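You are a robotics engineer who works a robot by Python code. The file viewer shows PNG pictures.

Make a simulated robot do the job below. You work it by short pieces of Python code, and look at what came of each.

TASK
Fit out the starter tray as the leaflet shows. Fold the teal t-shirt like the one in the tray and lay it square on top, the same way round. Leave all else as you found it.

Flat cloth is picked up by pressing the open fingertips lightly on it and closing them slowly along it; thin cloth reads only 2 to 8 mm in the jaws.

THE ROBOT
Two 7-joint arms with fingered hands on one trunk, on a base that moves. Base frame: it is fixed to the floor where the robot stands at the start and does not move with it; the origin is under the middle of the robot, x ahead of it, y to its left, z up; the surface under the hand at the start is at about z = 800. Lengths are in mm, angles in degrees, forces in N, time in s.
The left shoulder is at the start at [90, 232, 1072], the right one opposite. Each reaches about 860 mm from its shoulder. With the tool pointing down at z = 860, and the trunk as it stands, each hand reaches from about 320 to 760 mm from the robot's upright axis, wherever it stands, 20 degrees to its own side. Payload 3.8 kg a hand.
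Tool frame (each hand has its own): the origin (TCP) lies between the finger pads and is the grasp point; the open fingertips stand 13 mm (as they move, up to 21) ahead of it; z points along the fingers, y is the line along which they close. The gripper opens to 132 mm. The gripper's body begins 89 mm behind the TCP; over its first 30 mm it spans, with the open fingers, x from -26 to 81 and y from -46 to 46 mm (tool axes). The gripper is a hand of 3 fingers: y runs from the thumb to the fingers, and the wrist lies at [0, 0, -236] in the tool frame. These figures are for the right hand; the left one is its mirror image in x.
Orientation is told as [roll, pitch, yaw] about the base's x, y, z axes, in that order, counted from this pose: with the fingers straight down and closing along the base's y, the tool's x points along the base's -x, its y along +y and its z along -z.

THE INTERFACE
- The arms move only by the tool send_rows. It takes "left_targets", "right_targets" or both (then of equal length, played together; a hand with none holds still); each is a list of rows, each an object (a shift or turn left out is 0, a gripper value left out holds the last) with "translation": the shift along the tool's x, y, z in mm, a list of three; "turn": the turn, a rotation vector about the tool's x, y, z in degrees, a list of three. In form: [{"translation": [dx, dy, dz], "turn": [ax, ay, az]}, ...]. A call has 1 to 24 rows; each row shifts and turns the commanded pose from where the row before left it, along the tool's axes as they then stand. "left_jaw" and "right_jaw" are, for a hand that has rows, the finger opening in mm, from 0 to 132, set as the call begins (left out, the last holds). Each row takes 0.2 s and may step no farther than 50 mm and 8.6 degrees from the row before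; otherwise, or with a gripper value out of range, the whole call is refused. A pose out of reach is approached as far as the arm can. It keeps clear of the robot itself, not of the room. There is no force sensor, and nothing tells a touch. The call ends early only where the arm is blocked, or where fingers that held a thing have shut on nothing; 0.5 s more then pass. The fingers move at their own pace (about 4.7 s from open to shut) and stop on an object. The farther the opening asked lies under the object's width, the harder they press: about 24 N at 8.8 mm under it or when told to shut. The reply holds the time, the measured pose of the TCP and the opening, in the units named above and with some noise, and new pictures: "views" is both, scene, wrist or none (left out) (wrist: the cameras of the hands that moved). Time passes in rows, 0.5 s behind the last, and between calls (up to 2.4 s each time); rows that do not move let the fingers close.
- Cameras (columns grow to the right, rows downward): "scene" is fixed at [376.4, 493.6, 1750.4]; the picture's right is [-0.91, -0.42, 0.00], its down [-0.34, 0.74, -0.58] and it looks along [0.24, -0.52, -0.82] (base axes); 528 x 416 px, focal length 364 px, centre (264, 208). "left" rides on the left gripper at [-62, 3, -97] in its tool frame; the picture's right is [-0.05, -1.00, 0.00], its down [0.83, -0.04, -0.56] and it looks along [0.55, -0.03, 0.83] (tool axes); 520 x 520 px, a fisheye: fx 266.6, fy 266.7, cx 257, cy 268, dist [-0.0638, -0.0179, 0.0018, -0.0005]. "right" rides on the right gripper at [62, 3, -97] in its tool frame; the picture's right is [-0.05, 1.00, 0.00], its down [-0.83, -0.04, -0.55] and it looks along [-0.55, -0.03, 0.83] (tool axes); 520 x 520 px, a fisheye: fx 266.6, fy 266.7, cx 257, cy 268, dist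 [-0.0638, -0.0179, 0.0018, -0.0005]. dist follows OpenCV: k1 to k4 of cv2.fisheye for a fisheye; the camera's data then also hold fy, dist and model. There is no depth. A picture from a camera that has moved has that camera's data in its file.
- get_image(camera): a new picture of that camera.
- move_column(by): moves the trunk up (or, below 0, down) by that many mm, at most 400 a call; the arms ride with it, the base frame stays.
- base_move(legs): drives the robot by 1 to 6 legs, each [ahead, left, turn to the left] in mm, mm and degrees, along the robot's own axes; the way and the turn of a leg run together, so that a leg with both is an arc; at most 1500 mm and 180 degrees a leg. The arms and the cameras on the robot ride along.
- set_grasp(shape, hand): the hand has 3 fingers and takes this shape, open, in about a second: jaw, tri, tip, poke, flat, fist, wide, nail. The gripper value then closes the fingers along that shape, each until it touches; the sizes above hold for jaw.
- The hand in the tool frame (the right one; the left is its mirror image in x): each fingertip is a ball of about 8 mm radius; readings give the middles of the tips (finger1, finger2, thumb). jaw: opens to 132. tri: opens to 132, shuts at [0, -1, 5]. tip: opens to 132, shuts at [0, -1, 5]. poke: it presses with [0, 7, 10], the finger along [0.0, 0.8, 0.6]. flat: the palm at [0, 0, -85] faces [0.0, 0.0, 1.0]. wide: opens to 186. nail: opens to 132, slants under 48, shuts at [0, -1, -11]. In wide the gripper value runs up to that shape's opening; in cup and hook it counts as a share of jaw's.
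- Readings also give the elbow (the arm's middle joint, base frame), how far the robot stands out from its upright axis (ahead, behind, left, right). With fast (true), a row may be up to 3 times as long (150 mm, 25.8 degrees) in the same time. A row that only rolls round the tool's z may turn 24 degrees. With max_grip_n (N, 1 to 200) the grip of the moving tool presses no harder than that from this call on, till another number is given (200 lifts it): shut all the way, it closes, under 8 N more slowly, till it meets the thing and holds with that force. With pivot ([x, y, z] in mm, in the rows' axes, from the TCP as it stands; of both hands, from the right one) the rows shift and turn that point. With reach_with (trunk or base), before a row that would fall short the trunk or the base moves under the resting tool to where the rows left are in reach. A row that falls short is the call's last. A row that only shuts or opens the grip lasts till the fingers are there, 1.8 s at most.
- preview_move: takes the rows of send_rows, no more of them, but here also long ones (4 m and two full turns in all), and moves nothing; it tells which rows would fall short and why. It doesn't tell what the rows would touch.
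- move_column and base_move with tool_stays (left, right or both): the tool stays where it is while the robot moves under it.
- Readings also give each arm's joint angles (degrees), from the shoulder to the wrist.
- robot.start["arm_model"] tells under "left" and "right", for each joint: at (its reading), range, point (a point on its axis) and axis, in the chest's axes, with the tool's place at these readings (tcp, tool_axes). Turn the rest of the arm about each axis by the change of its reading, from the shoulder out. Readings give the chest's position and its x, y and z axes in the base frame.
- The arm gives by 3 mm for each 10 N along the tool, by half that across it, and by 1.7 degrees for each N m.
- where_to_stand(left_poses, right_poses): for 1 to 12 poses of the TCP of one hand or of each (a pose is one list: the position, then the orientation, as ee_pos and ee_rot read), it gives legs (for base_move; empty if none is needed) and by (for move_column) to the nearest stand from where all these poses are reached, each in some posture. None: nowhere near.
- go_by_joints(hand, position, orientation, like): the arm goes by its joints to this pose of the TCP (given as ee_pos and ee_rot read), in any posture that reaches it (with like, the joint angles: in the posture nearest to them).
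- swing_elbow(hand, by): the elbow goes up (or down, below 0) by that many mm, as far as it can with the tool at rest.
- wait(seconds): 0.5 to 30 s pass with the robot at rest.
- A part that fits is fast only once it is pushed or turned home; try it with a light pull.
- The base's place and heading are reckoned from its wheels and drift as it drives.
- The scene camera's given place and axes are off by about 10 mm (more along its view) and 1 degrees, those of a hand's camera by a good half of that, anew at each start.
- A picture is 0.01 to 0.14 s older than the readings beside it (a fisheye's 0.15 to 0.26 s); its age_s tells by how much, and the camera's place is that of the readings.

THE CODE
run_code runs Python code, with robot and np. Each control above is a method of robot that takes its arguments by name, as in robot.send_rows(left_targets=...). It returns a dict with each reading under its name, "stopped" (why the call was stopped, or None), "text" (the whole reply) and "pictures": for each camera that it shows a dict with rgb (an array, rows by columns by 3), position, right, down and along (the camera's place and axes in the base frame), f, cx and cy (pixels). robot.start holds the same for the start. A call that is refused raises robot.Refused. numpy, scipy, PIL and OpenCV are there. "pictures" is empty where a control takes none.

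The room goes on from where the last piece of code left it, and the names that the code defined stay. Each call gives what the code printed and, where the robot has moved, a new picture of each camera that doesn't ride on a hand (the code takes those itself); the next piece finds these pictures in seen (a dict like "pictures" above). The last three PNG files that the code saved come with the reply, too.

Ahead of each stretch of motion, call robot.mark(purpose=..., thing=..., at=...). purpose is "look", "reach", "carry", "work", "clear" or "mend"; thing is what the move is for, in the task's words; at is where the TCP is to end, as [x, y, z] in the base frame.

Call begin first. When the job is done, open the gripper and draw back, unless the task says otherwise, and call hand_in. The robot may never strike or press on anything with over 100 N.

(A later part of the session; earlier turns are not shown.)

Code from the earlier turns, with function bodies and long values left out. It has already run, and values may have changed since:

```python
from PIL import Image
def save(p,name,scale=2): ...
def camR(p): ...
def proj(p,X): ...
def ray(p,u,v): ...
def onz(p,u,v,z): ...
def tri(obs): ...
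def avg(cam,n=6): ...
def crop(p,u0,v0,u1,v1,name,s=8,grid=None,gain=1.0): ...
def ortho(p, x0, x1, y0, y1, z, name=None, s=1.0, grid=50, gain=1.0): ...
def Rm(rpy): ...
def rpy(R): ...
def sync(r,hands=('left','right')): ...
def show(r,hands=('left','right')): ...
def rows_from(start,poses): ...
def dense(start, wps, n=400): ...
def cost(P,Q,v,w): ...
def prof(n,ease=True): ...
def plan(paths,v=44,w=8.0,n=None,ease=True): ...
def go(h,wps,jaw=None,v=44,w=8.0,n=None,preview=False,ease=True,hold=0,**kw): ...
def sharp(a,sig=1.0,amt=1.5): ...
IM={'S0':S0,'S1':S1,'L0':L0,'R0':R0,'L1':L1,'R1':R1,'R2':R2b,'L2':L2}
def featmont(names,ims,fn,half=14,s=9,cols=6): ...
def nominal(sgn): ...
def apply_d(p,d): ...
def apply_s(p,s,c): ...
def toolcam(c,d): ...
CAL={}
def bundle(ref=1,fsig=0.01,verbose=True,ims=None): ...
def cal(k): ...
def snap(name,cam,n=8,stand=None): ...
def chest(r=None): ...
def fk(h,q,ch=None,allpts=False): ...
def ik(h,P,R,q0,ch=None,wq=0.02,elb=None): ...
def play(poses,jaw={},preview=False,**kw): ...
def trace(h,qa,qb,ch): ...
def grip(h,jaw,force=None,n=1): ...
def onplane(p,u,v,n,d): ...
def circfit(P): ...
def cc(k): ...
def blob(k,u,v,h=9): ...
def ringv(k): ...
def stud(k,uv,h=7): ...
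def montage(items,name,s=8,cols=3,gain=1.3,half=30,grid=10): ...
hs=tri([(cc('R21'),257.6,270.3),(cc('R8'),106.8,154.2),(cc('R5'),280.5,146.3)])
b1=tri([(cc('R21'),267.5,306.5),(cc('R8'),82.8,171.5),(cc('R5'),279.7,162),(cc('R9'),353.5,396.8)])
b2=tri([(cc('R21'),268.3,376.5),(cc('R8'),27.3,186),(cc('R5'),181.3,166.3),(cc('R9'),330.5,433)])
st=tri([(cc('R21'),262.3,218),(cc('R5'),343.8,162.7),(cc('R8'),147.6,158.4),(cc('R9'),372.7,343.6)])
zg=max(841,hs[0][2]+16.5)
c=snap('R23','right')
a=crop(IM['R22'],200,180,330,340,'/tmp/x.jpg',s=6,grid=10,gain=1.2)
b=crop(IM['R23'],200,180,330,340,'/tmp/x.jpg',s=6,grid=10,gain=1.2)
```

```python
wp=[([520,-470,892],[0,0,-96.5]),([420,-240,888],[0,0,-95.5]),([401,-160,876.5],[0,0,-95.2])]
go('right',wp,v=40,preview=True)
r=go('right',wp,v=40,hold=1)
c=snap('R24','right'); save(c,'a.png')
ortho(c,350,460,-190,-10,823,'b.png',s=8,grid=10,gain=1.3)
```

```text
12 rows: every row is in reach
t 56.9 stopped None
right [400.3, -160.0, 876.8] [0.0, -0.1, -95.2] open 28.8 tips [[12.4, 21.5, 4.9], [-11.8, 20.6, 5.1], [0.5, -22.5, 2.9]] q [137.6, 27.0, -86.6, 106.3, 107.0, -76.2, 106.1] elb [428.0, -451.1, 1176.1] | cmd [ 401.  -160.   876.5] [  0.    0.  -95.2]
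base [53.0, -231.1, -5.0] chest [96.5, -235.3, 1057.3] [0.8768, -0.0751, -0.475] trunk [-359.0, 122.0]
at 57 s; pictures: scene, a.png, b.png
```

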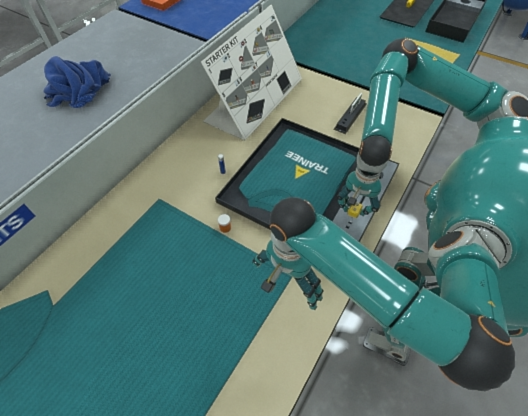

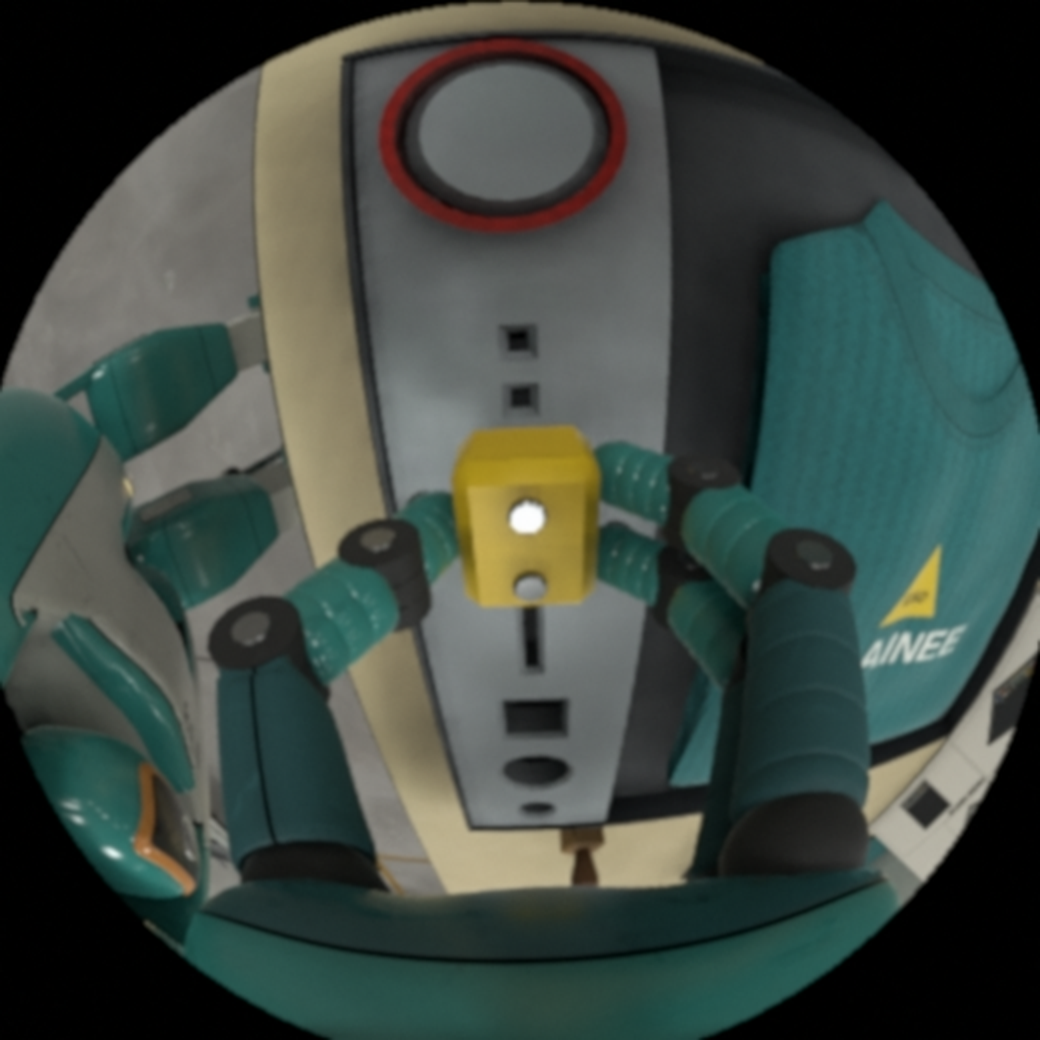

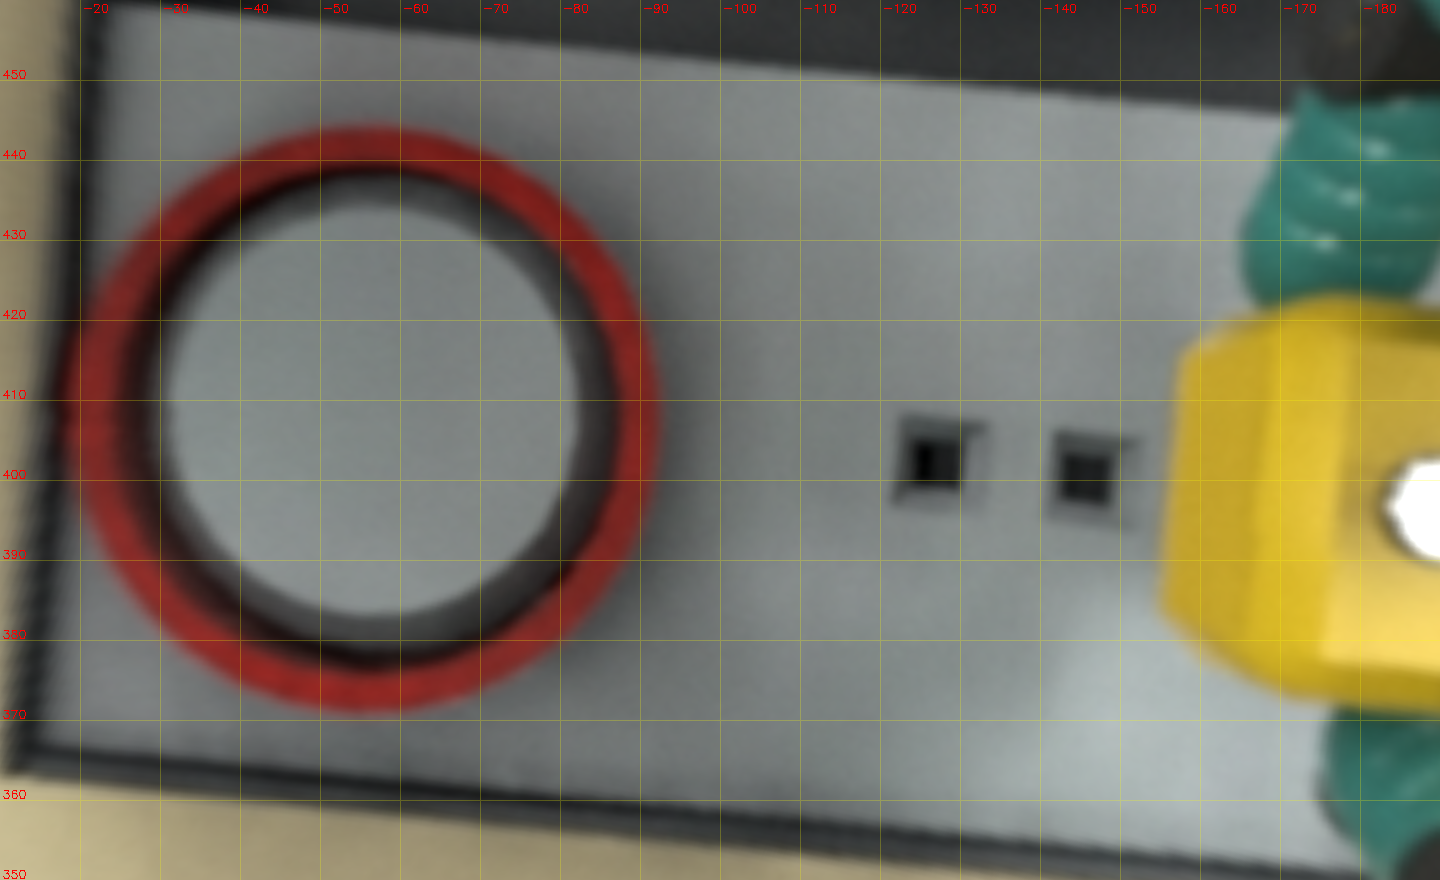

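```python
c23=cc('R23'); c24=cc('R24')
def totool(k,X): return IM[k]['R'].T@(np.array(X)-IM[k]['tcp'])
print('holder hole1 in tool',totool('R23',onz(c23,264.2,204.8,822.2)).round(1))
for uv in ((263,257.7),(264.5,293)): print('stud in tool',totool('R23',onz(c23,*uv,850.6+35.2)).round(1))
ortho(c24,340,430,-450,-240,823,'a.png',s=7,grid=10,gain=1.3)
ortho(c23,510,590,-700,-510,822.2,'b.png',s=7,grid=10,gain=1.8)
print(np.degrees(np.arctan2(*(onz(c24,259.3,170.8,823)-onz(c24,268.4,385.3,823))[:2])),onz(c24,268.4,385.3,823),onz(c24,268.4,403.7,823))
```

```text
holder hole1 in tool [ 9.3  1.1 54.4]
stud in tool [ 8.6 -0.7 -9.2]
stud in tool [-10.8  -0.8  -9.2]
5.368203956178553 [ 380.39763228 -360.96108906  823.        ] [ 374.83102307 -411.78545058  823.        ]
at 57 s; pictures: a.png, b.png
```

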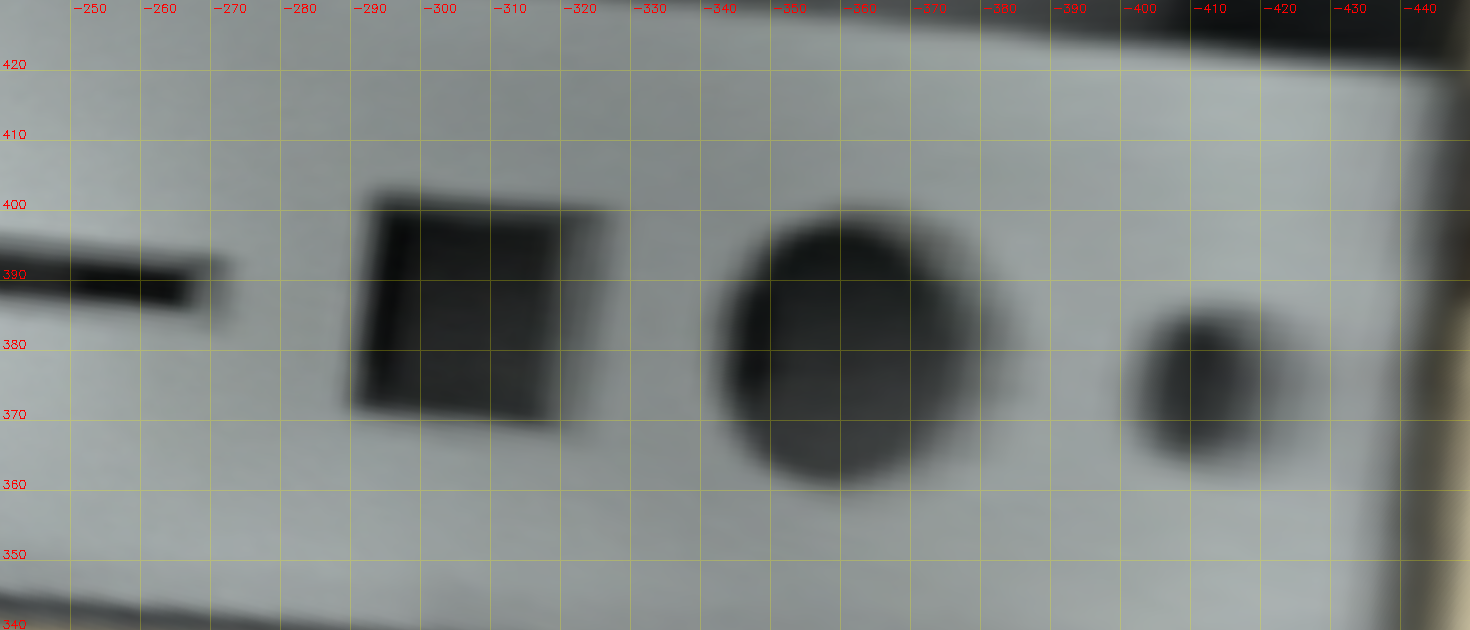

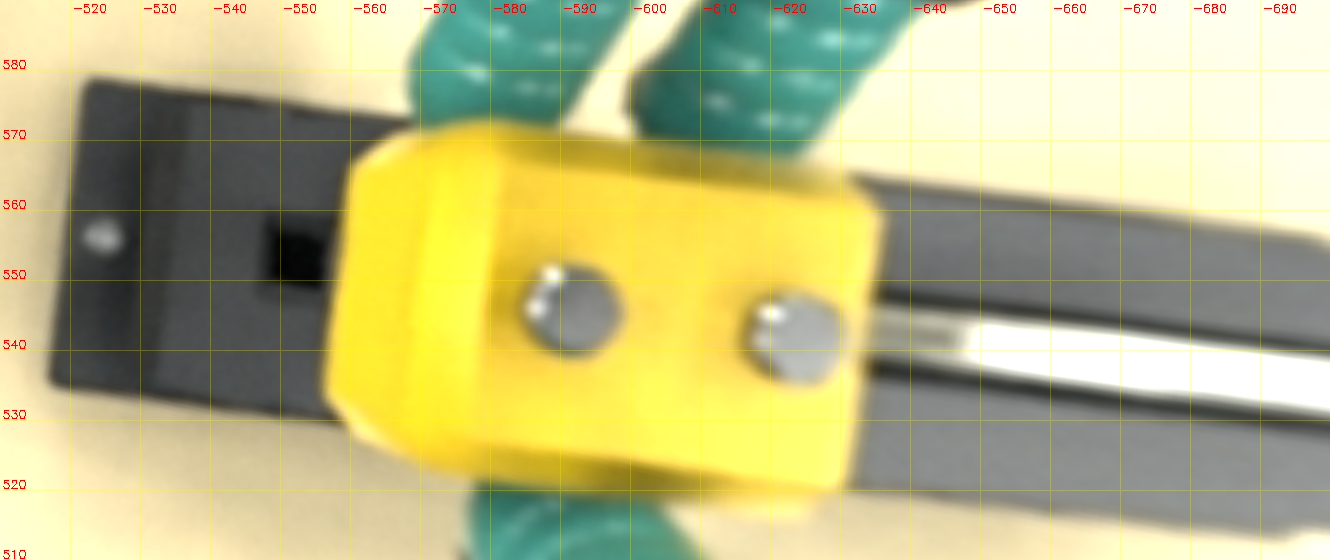

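```python
def holev(k,u,v,h=9): return blob(k,u,v,h)
tg=[402.5,-136.1]
r=go('right',[([*tg,868],[0,0,-95.3]),([*tg,858],[0,0,-95.3]),([*tg,846],[0,0,-95.3])],v=7,hold=1)
c=snap('R25','right')
a=crop(IM['R24'],200,180,330,340,'/tmp/x.jpg',s=6,grid=10,gain=1.2); b=crop(IM['R25'],200,180,330,340,'/tmp/x.jpg',s=6,grid=10,gain=1.2); Image.fromarray(np.hstack([a,b])).save('a.png')
```

```text
t 59.1 stopped None
right [402.6, -136.3, 846.1] [0.0, -0.2, -95.1] open 28.5 tips [[12.0, 20.9, 4.7], [-11.8, 20.6, 5.1], [0.5, -22.5, 2.9]] q [135.3, 21.6, -88.4, 101.9, 104.0, -74.6, 106.6] elb [432.0, -423.8, 1154.9] | cmd [ 402.5 -136.1  846. ] [  0.    0.  -95.3]
base [53.0, -231.1, -5.0] chest [96.5, -235.3, 1057.3] [0.8768, -0.075, -0.475] trunk [-359.0, 122.0]
at 59 s; pictures: scene, a.png
```

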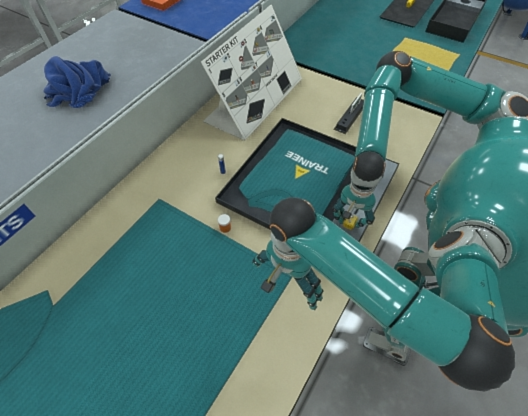

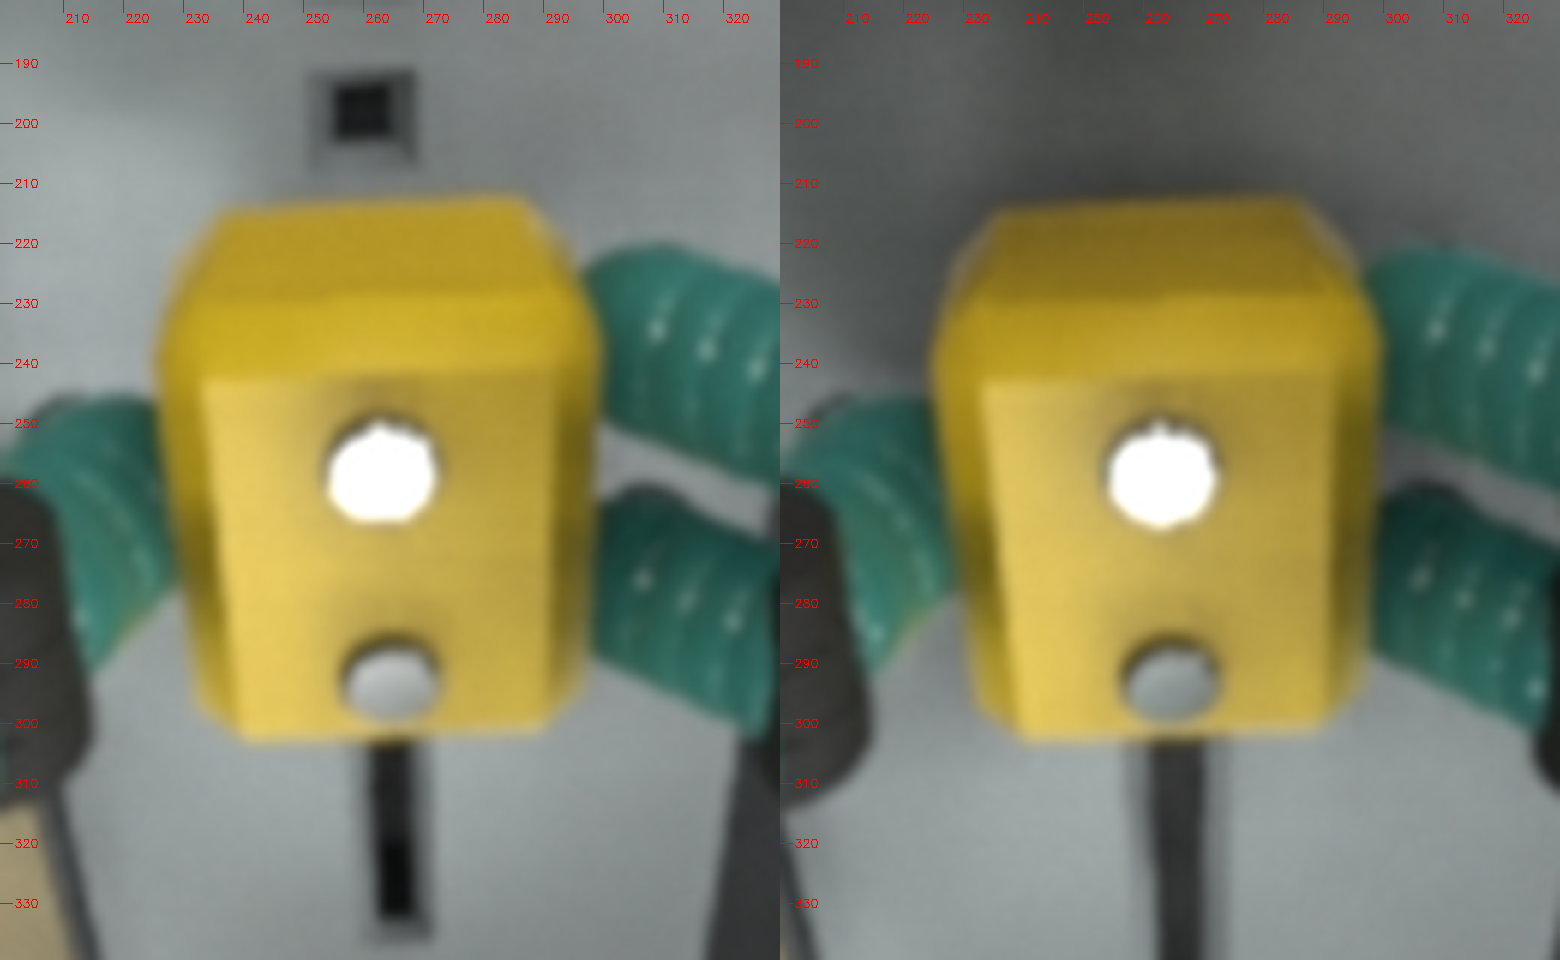

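```python
robot.mark(purpose='work',thing='yellow plug, pressed home',at=[402.5,-136.1,842])
r=go('right',[([*tg,835.5],None)],n=4,ease=False,hold=1,max_grip_n=22)
c=snap('R26','right')
a=crop(IM['R25'],200,100,330,380,'/tmp/x.jpg',s=4,grid=10,gain=1.2); b=crop(IM['R26'],200,100,330,380,'/tmp/x.jpg',s=4,grid=10,gain=1.2); Image.fromarray(np.hstack([a,b])).save('a.png')
```

```text
t 60.2 stopped None
right [402.5, -136.4, 839.9] [0.2, -0.1, -95.1] open 28.5 tips [[12.0, 20.9, 4.7], [-11.8, 20.6, 5.1], [0.5, -22.5, 2.9]] q [134.7, 21.3, -88.9, 102.0, 103.1, -74.2, 106.9] elb [432.0, -423.1, 1151.0] | cmd [ 402.5 -136.1  835.5] [  0.    0.  -95.3]
base [53.0, -231.1, -5.0] chest [96.1, -235.5, 1057.4] [0.877, -0.075, -0.4745] trunk [-359.0, 122.0]
at 60 s; pictures: scene, a.png
```

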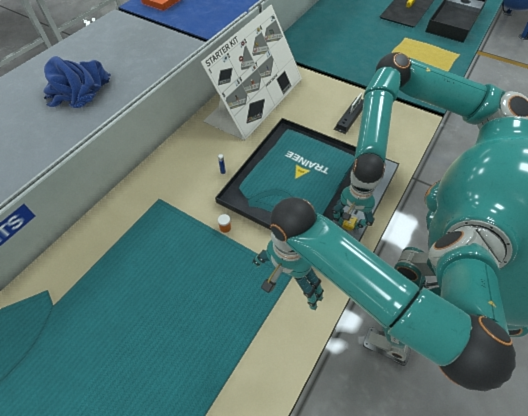

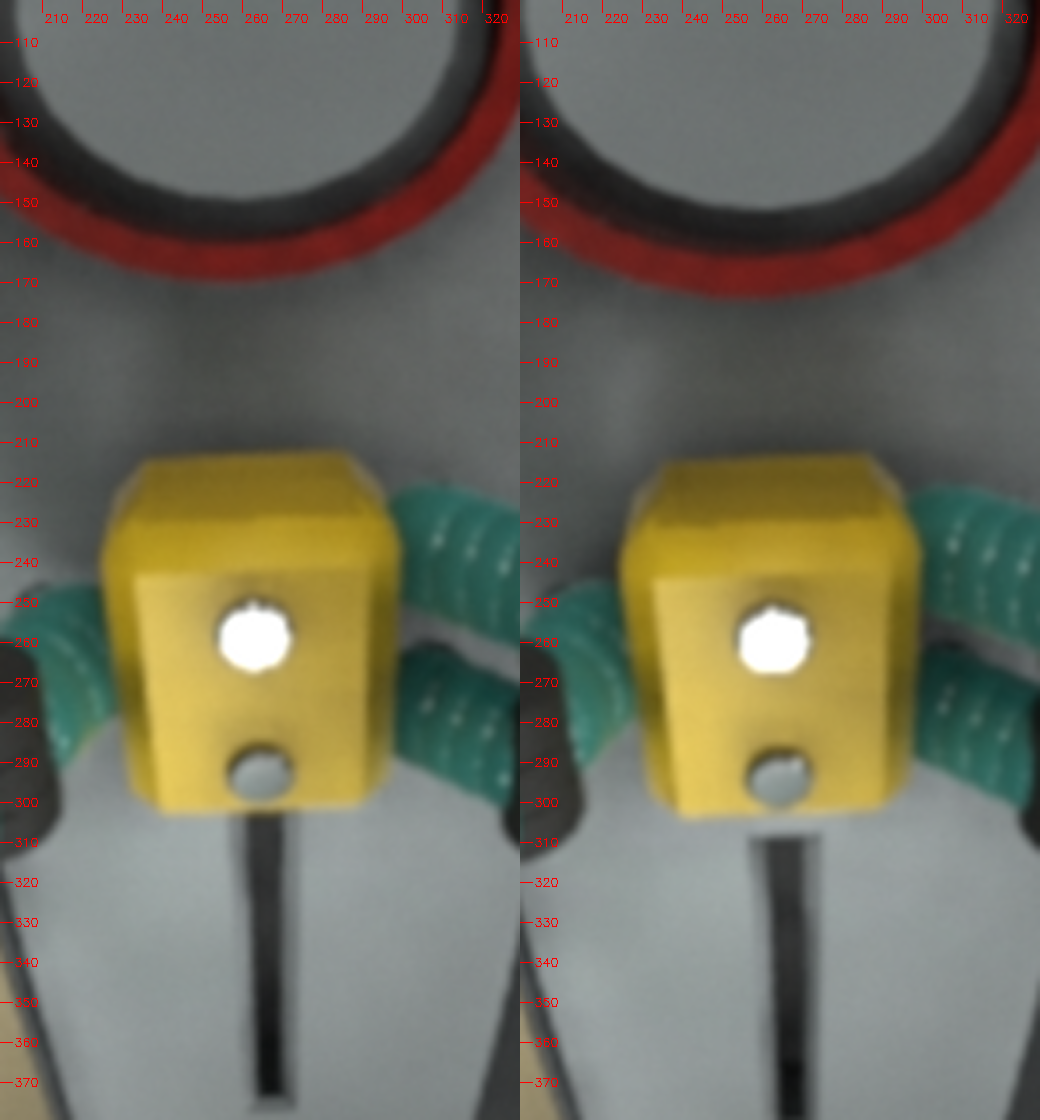

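```python
r=go('right',[([*tg,843.5],None)],n=3,ease=False,hold=1,max_grip_n=8)
c=snap('R27','right')
a=crop(IM['R26'],200,100,330,380,'/tmp/x.jpg',s=4,grid=10,gain=1.2); b=crop(IM['R27'],200,100,330,380,'/tmp/x.jpg',s=4,grid=10,gain=1.2); Image.fromarray(np.hstack([a,b])).save('a.png')
```

```text
t 61.5 stopped None
right [402.4, -136.3, 844.0] [0.0, -0.2, -95.1] open 27.0 tips [[12.0, 20.9, 4.7], [-11.9, 21.5, 5.7], [0.5, -22.7, 3.4]] q [135.0, 21.5, -88.5, 102.0, 103.6, -74.6, 106.7] elb [432.0, -424.0, 1153.0] | cmd [ 402.5 -136.1  843.5] [  0.    0.  -95.3]
base [53.0, -231.1, -5.0] chest [96.5, -235.3, 1057.3] [0.8768, -0.075, -0.475] trunk [-359.0, 122.0]
at 61 s; pictures: scene, a.png
```

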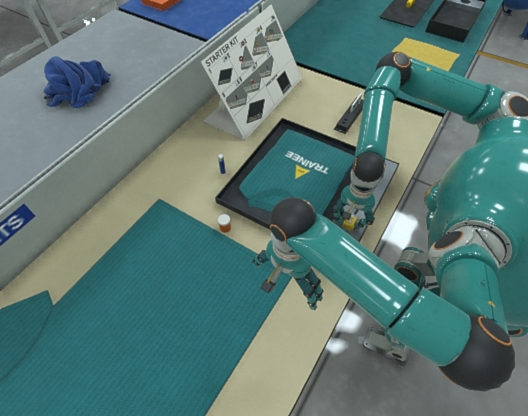

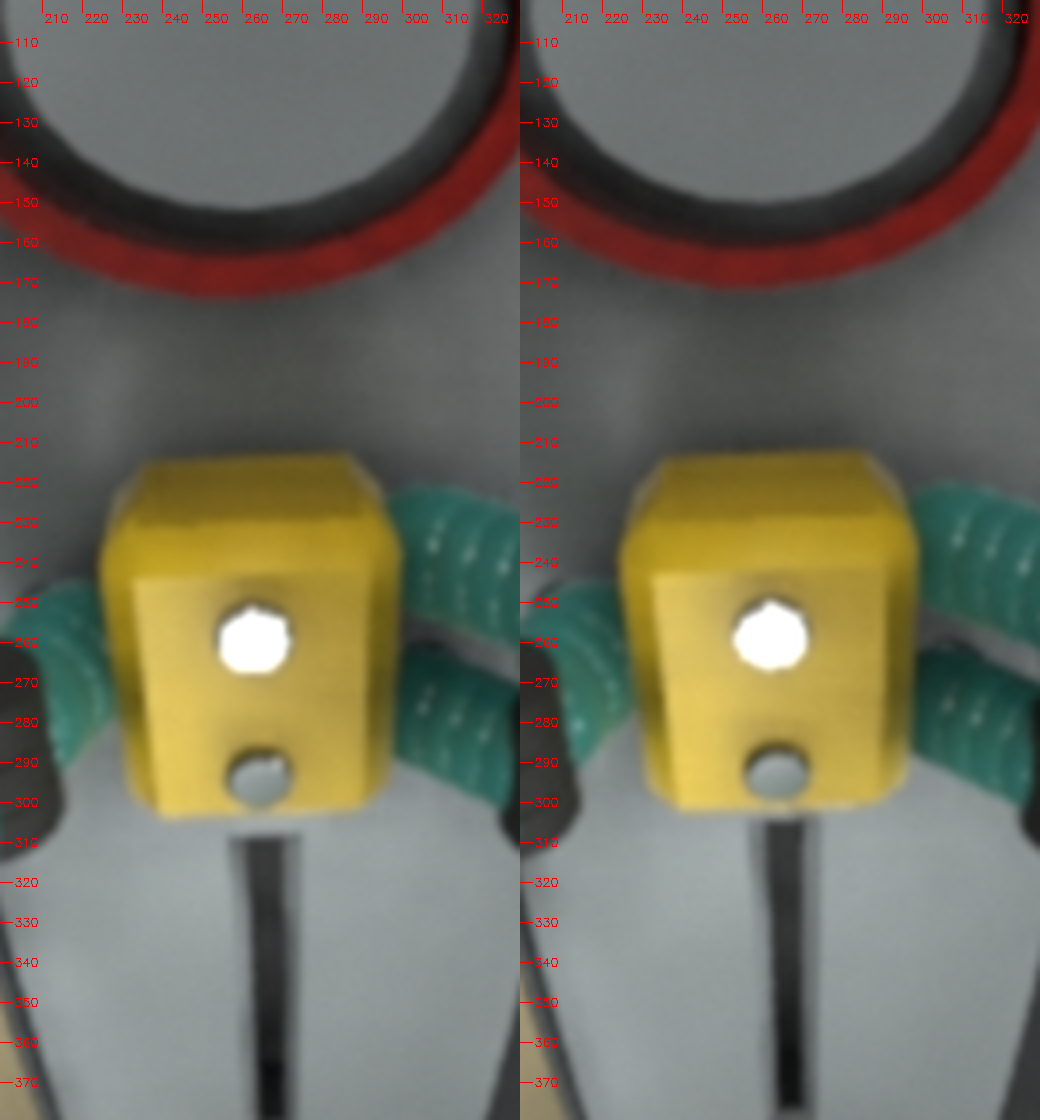

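```python
r=go('right',[([*tg,838.5],None)],n=2,ease=False)
robot.mark(purpose='clear',thing='yellow plug',at=[402.5,-136,875])
r=grip('right',46,200)
robot.mark(purpose='reach',thing='badge',at=[540.5,-654.2,850])
wp=[([403,-137,872],[0,0,-95.3]),([430,-230,905],[0,0,-95.5]),([530,-600,905],[0,0,-97]),([540.8,-654.2,884],[0,0,-97.2])]
ps=plan({'right':wp}); play(ps,preview=True)
r=play({'right':ps['right'][:2]})
r=play({'right':ps['right'][2:]+[ps['right'][-1]]},jaw={'right':26}); show(r,['right'])
c=snap('R28','right'); save(c,'a.png')
ortho(c,510,570,-720,-590,858,'b.png',s=10,grid=10)
ortho(c,510,570,-720,-590,822.2,'c.png',s=10,grid=10,gain=1.6)
```

```text
t 62.2 stopped None
right [402.5, -136.2, 841.0] [0.1, -0.2, -95.2] open 27.6 tips [[12.1, 22.2, 4.7], [-11.9, 21.5, 5.7], [0.5, -22.7, 3.4]] q [135.6, 21.3, -89.4, 101.9, 103.9, -73.7, 106.7] elb [430.9, -421.9, 1155.0] | cmd [ 402.5 -136.1  838.5] [  0.    0.  -95.3]
base [53.0, -231.2, -5.0] chest [96.3, -235.2, 1057.0] [0.8766, -0.075, -0.4754] trunk [-359.0, 122.0]
t 63.4 stopped None
right [402.0, -136.0, 838.8] [0.0, -0.2, -95.1] open 45.0 tips [[12.6, 30.1, 4.9], [-11.8, 31.5, 6.4], [0.5, -31.1, 3.9]] q [135.4, 21.3, -89.6, 102.0, 103.8, -73.5, 106.7] elb [432.0, -422.1, 1154.1] | cmd [ 402.5 -136.1  838.5] [  0.    0.  -95.3]
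base [53.0, -231.1, -5.0] chest [96.5, -234.9, 1057.0] [0.8764, -0.075, -0.4756] trunk [-359.0, 122.0]
15 rows: every row is in reach
t 67.3 stopped None
right [539.8, -654.6, 884.8] [0.1, 0.2, -97.4] open 24.9 tips [[11.9, 21.7, 4.9], [-12.0, 21.1, 5.1], [-0.6, -21.6, 3.6]] q [117.7, 91.0, -88.3, 96.3, 103.7, -84.3, 32.7] elb [258.1, -755.9, 1143.0] | cmd [ 540.8 -654.2  884. ] [  0.    0.  -97.2]
base [53.0, -231.1, -5.0] chest [96.0, -234.8, 1059.3] [0.8781, -0.0752, -0.4724] trunk [-359.0, 122.0]
at 67 s; pictures: scene, a.png, b.png, c.png
```

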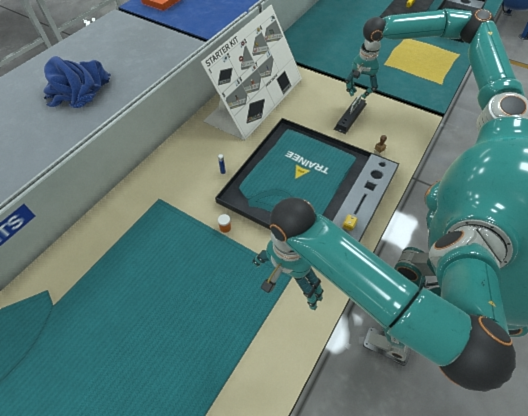

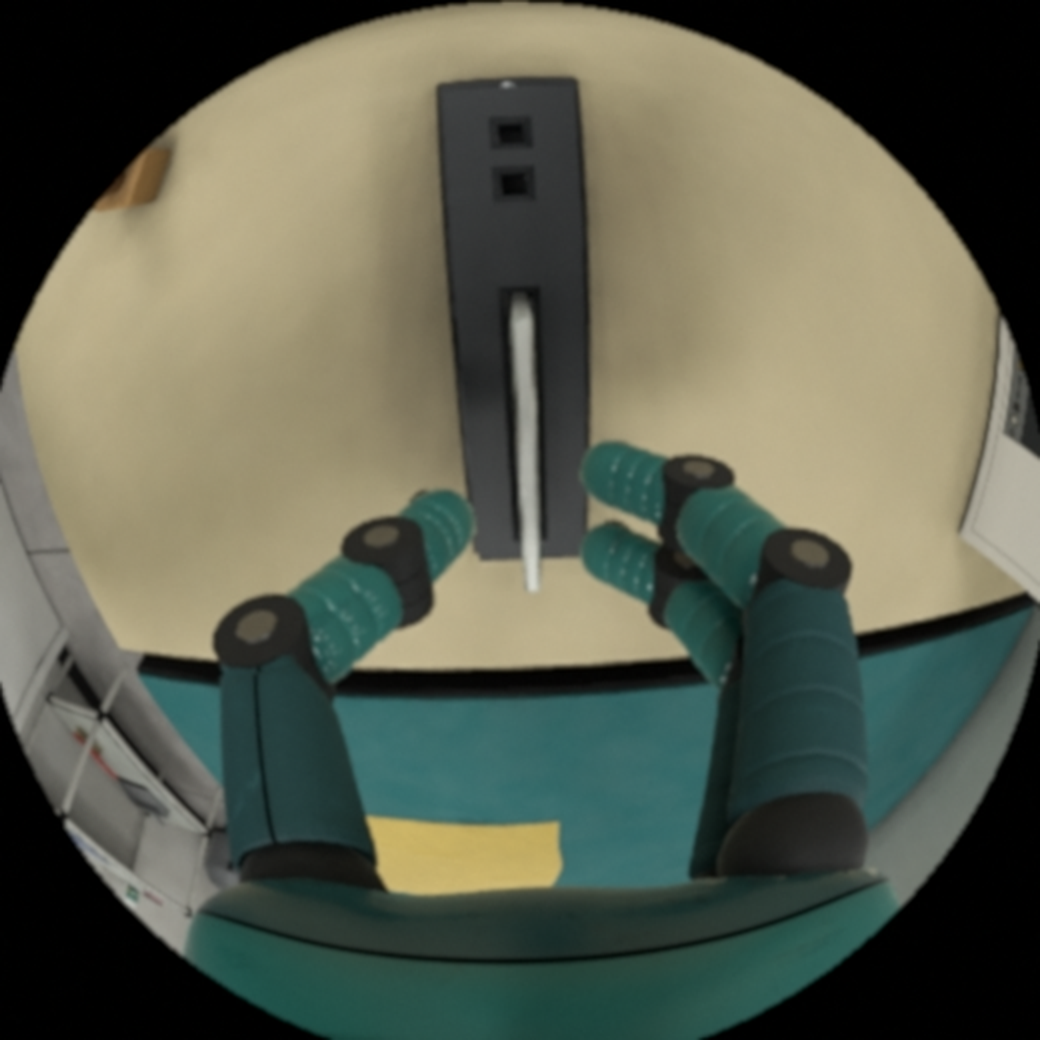

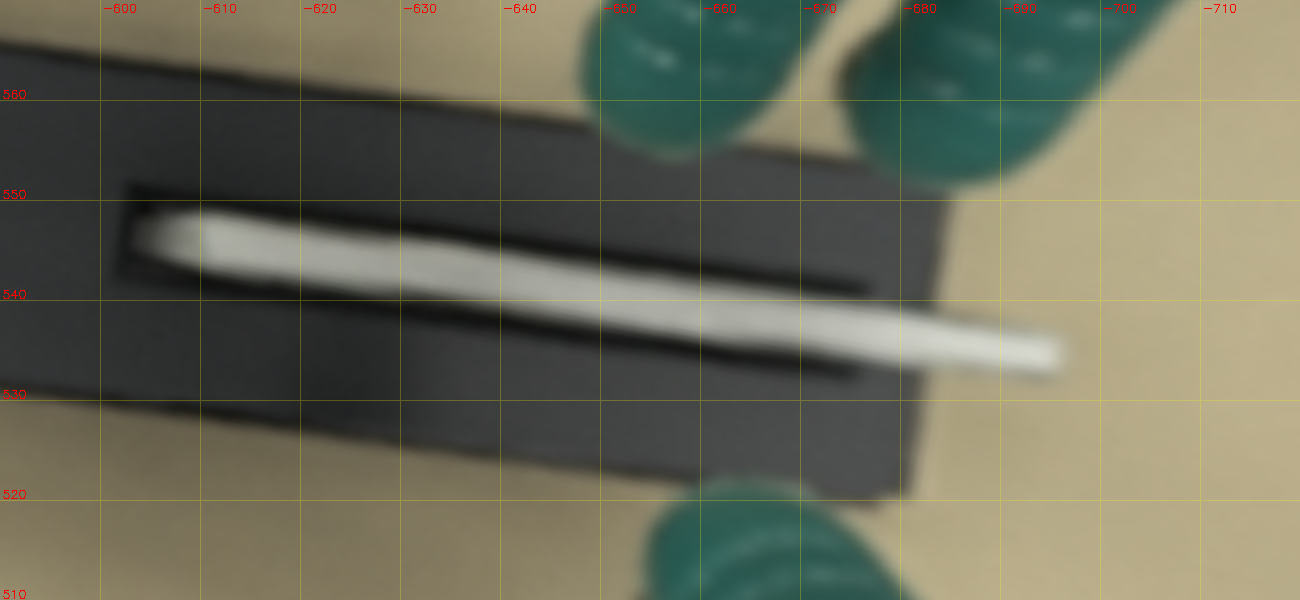

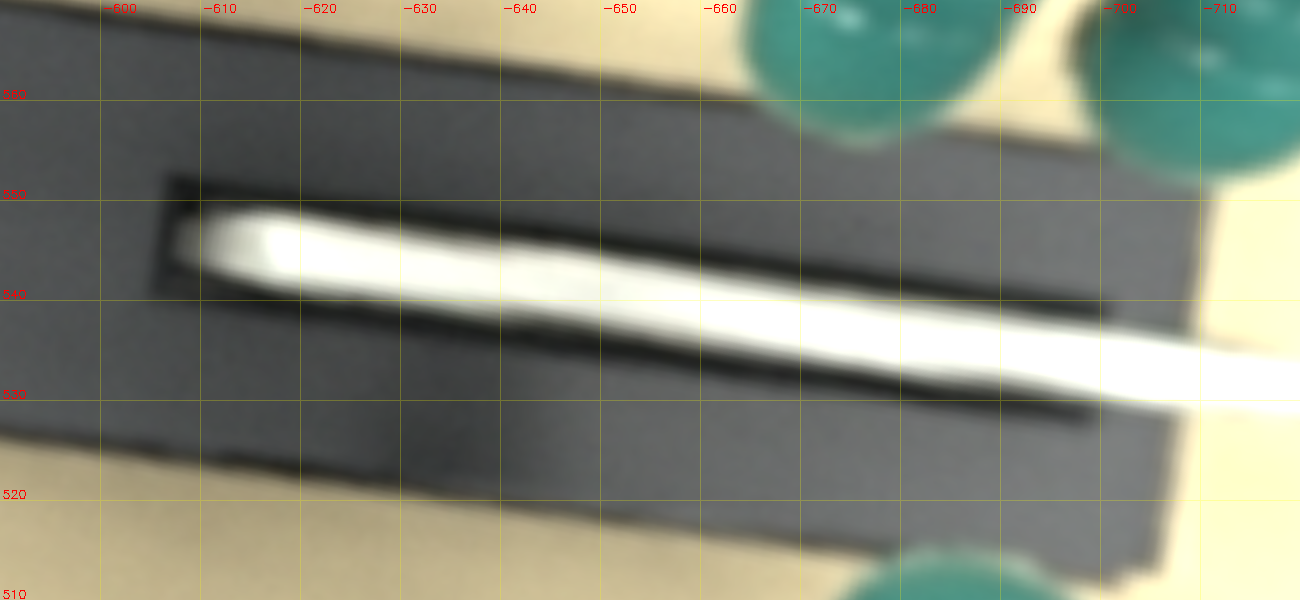

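```python
r=go('right',[([541.6,-652.8,848],[0,0,-97.3])],v=12)
r=grip('right',0,12)
c=snap('R29','right')
robot.mark(purpose='carry',thing='badge into the slot of the tray',at=[392.5,-224,849])
r=go('right',[([541.6,-652.8,882],None)],v=10,hold=1)
c=snap('R30','right')
a=crop(IM['R29'],200,130,330,360,'/tmp/x.jpg',s=5,grid=10,gain=1.2); b=crop(IM['R30'],200,130,330,360,'/tmp/x.jpg',s=5,grid=10,gain=1.2); Image.fromarray(np.hstack([a,b])).save('a.png')
```

```text
t 68.6 stopped None
right [541.4, -652.9, 848.0] [0.1, 0.1, -97.4] open 24.9 tips [[11.9, 21.7, 4.9], [-12.0, 21.1, 5.1], [-0.6, -21.6, 3.6]] q [116.5, 89.9, -92.5, 97.0, 102.5, -78.7, 33.2] elb [264.1, -755.0, 1136.0] | cmd [ 541.6 -652.8  848. ] [  0.    0.  -97.3]
base [53.0, -231.1, -5.0] chest [96.4, -235.0, 1058.4] [0.8775, -0.0751, -0.4737] trunk [-359.0, 122.0]
t 70.3 stopped None
right [541.0, -652.9, 848.5] [0.2, 0.1, -97.5] open 1.2 tips [[13.0, 8.9, 5.5], [-11.1, 7.8, 4.6], [-0.5, -9.3, 4.2]] q [116.5, 90.0, -92.5, 97.1, 102.5, -78.7, 33.3] elb [264.1, -755.0, 1136.0] | cmd [ 541.6 -652.8  848. ] [  0.    0.  -97.3]
base [53.0, -231.1, -5.0] chest [96.3, -235.0, 1058.4] [0.8775, -0.0751, -0.4737] trunk [-359.0, 122.0]
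t 71.7 stopped None
right [541.6, -653.3, 882.7] [0.2, 0.2, -97.5] open 1.2 tips [[13.0, 8.9, 5.5], [-11.1, 7.8, 4.6], [-0.5, -9.3, 4.2]] q [119.2, 90.7, -90.2, 96.2, 103.9, -83.6, 32.8] elb [260.0, -755.0, 1144.0] | cmd [ 541.6 -652.8  882. ] [  0.    0.  -97.3]
base [53.0, -231.1, -5.0] chest [96.3, -235.0, 1058.4] [0.8775, -0.0751, -0.4737] trunk [-359.0, 122.0]
at 72 s; pictures: scene, a.png
```

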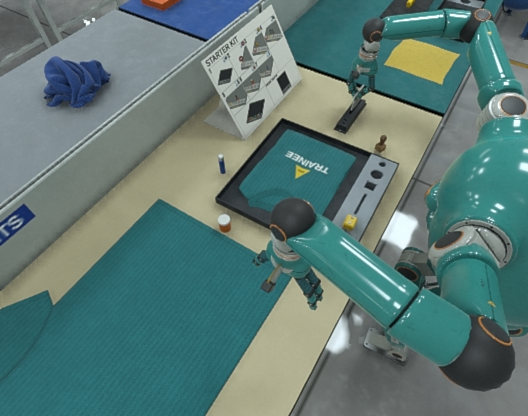

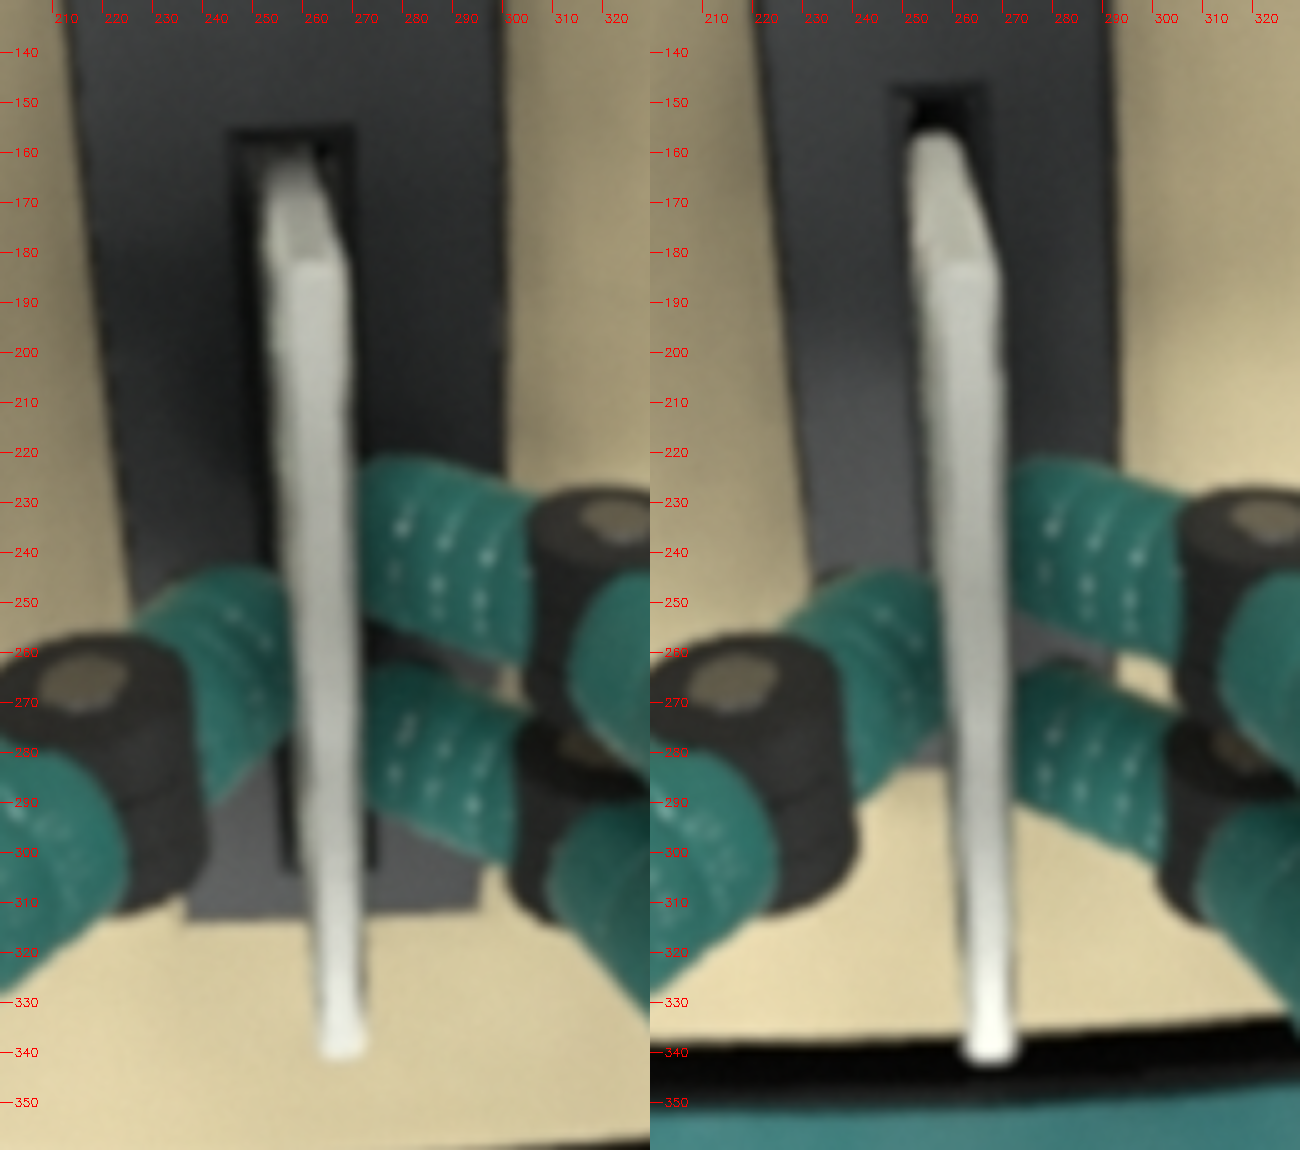

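```python
tc=toolcam('R',CAL['c']['R'])
tl=onplane(tc,263.0,182,[0,0,1],-9.7); tr=onplane(tc,267.7,342,[0,0,1],-9.7); bl=onplane(tc,256.3,156,[0,0,1],44.3)
print(tl.round(1),tr.round(1),bl.round(1),np.linalg.norm(tl-tr))
lean=np.degrees(np.arctan2(bl[1]-tl[1],bl[2]-tl[2])); yawb=np.degrees(np.arctan2(tl[1]-tr[1],tl[0]-tr[0])); print(lean,yawb)
print('holder slot end in tool',totool('R30',onz(cc('R30'),257.7,146.5,822.2)))
c=cc('R27'); print('tray slot ends',onz(c,265.6,303.7,823),onz(c,267.8,378.5,823))
# badge frame in the tool: x along its length, z down its height
bx=(tl-tr)/np.linalg.norm(tl-tr); bz=np.array([0,bl[1]-tl[1],bl[2]-tl[2]]); bz-=bx*(bz@bx); bz/=np.linalg.norm(bz); B=np.array([bx,np.cross(bz,bx),bz]).T
bmid=(tl+tr)/2+54*bz
Rb=Rm([0,0,-95.35])@B.T; print(rpy(Rb),bmid)
slot=np.array([392.8,-224.5])
pt=np.r_[slot,823+14]-Rb@bmid; print(pt)
wp=[([528,-600,908],None),([470,-420,915],None),([402,-270,905],Rb),(pt,Rb)]
go('right',wp,v=38,preview=True)
```

```text
[42.4  1.  -9.7] [-45.5  -0.   -9.7] [43.9 -1.8 44.3] 87.90434826016492
-2.915810656572508 0.6680200573314025
holder slot end in tool [46.78709121 -1.25622686 60.65967152]
tray slot ends [ 397.48946471 -180.35589832  823.        ] [ 388.69869611 -269.81239158  823.        ]
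[  2.915415    -0.03397813 -94.68284459] [-1.50701696 -2.27185089 44.23009882]
[ 392.94440806 -222.9734125   881.28750078]
14 rows: every row is in reach
at 72 s; pictures: scene
```

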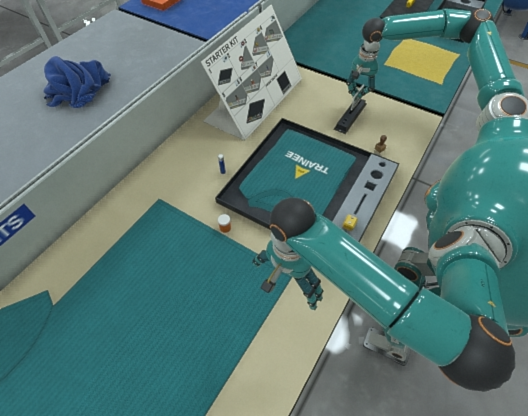

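```python
pt2=pt+np.array([-0.9,-10,0])
wp=[([528,-600,908],None),([472,-420,915],None),([400,-275,902],Rb),(pt2,Rb)]
r=go('right',wp,v=38,hold=1)
c=snap('R31','right'); save(c,'a.png')
ortho(c,360,430,-330,-150,823,'b.png',s=8,grid=10,gain=1.3)
crop(IM['R31'],200,110,330,360,'c.png',s=5,grid=10,gain=1.2);
```

```text
t 75.1 stopped None
right [390.9, -233.5, 881.8] [2.8, -0.1, -95.0] open 1.2 tips [[13.0, 8.9, 5.5], [-11.1, 7.8, 4.6], [-0.5, -9.3, 4.2]] q [136.7, 39.4, -86.9, 121.8, 103.4, -75.9, 109.4] elb [421.0, -520.1, 1188.0] | cmd [ 392.  -233.   881.3] [  2.9  -0.  -94.7]
base [53.0, -231.1, -5.0] chest [96.2, -235.2, 1058.7] [0.8777, -0.0751, -0.4732] trunk [-359.0, 122.0]
at 75 s; pictures: scene, a.png, b.png, c.png
```

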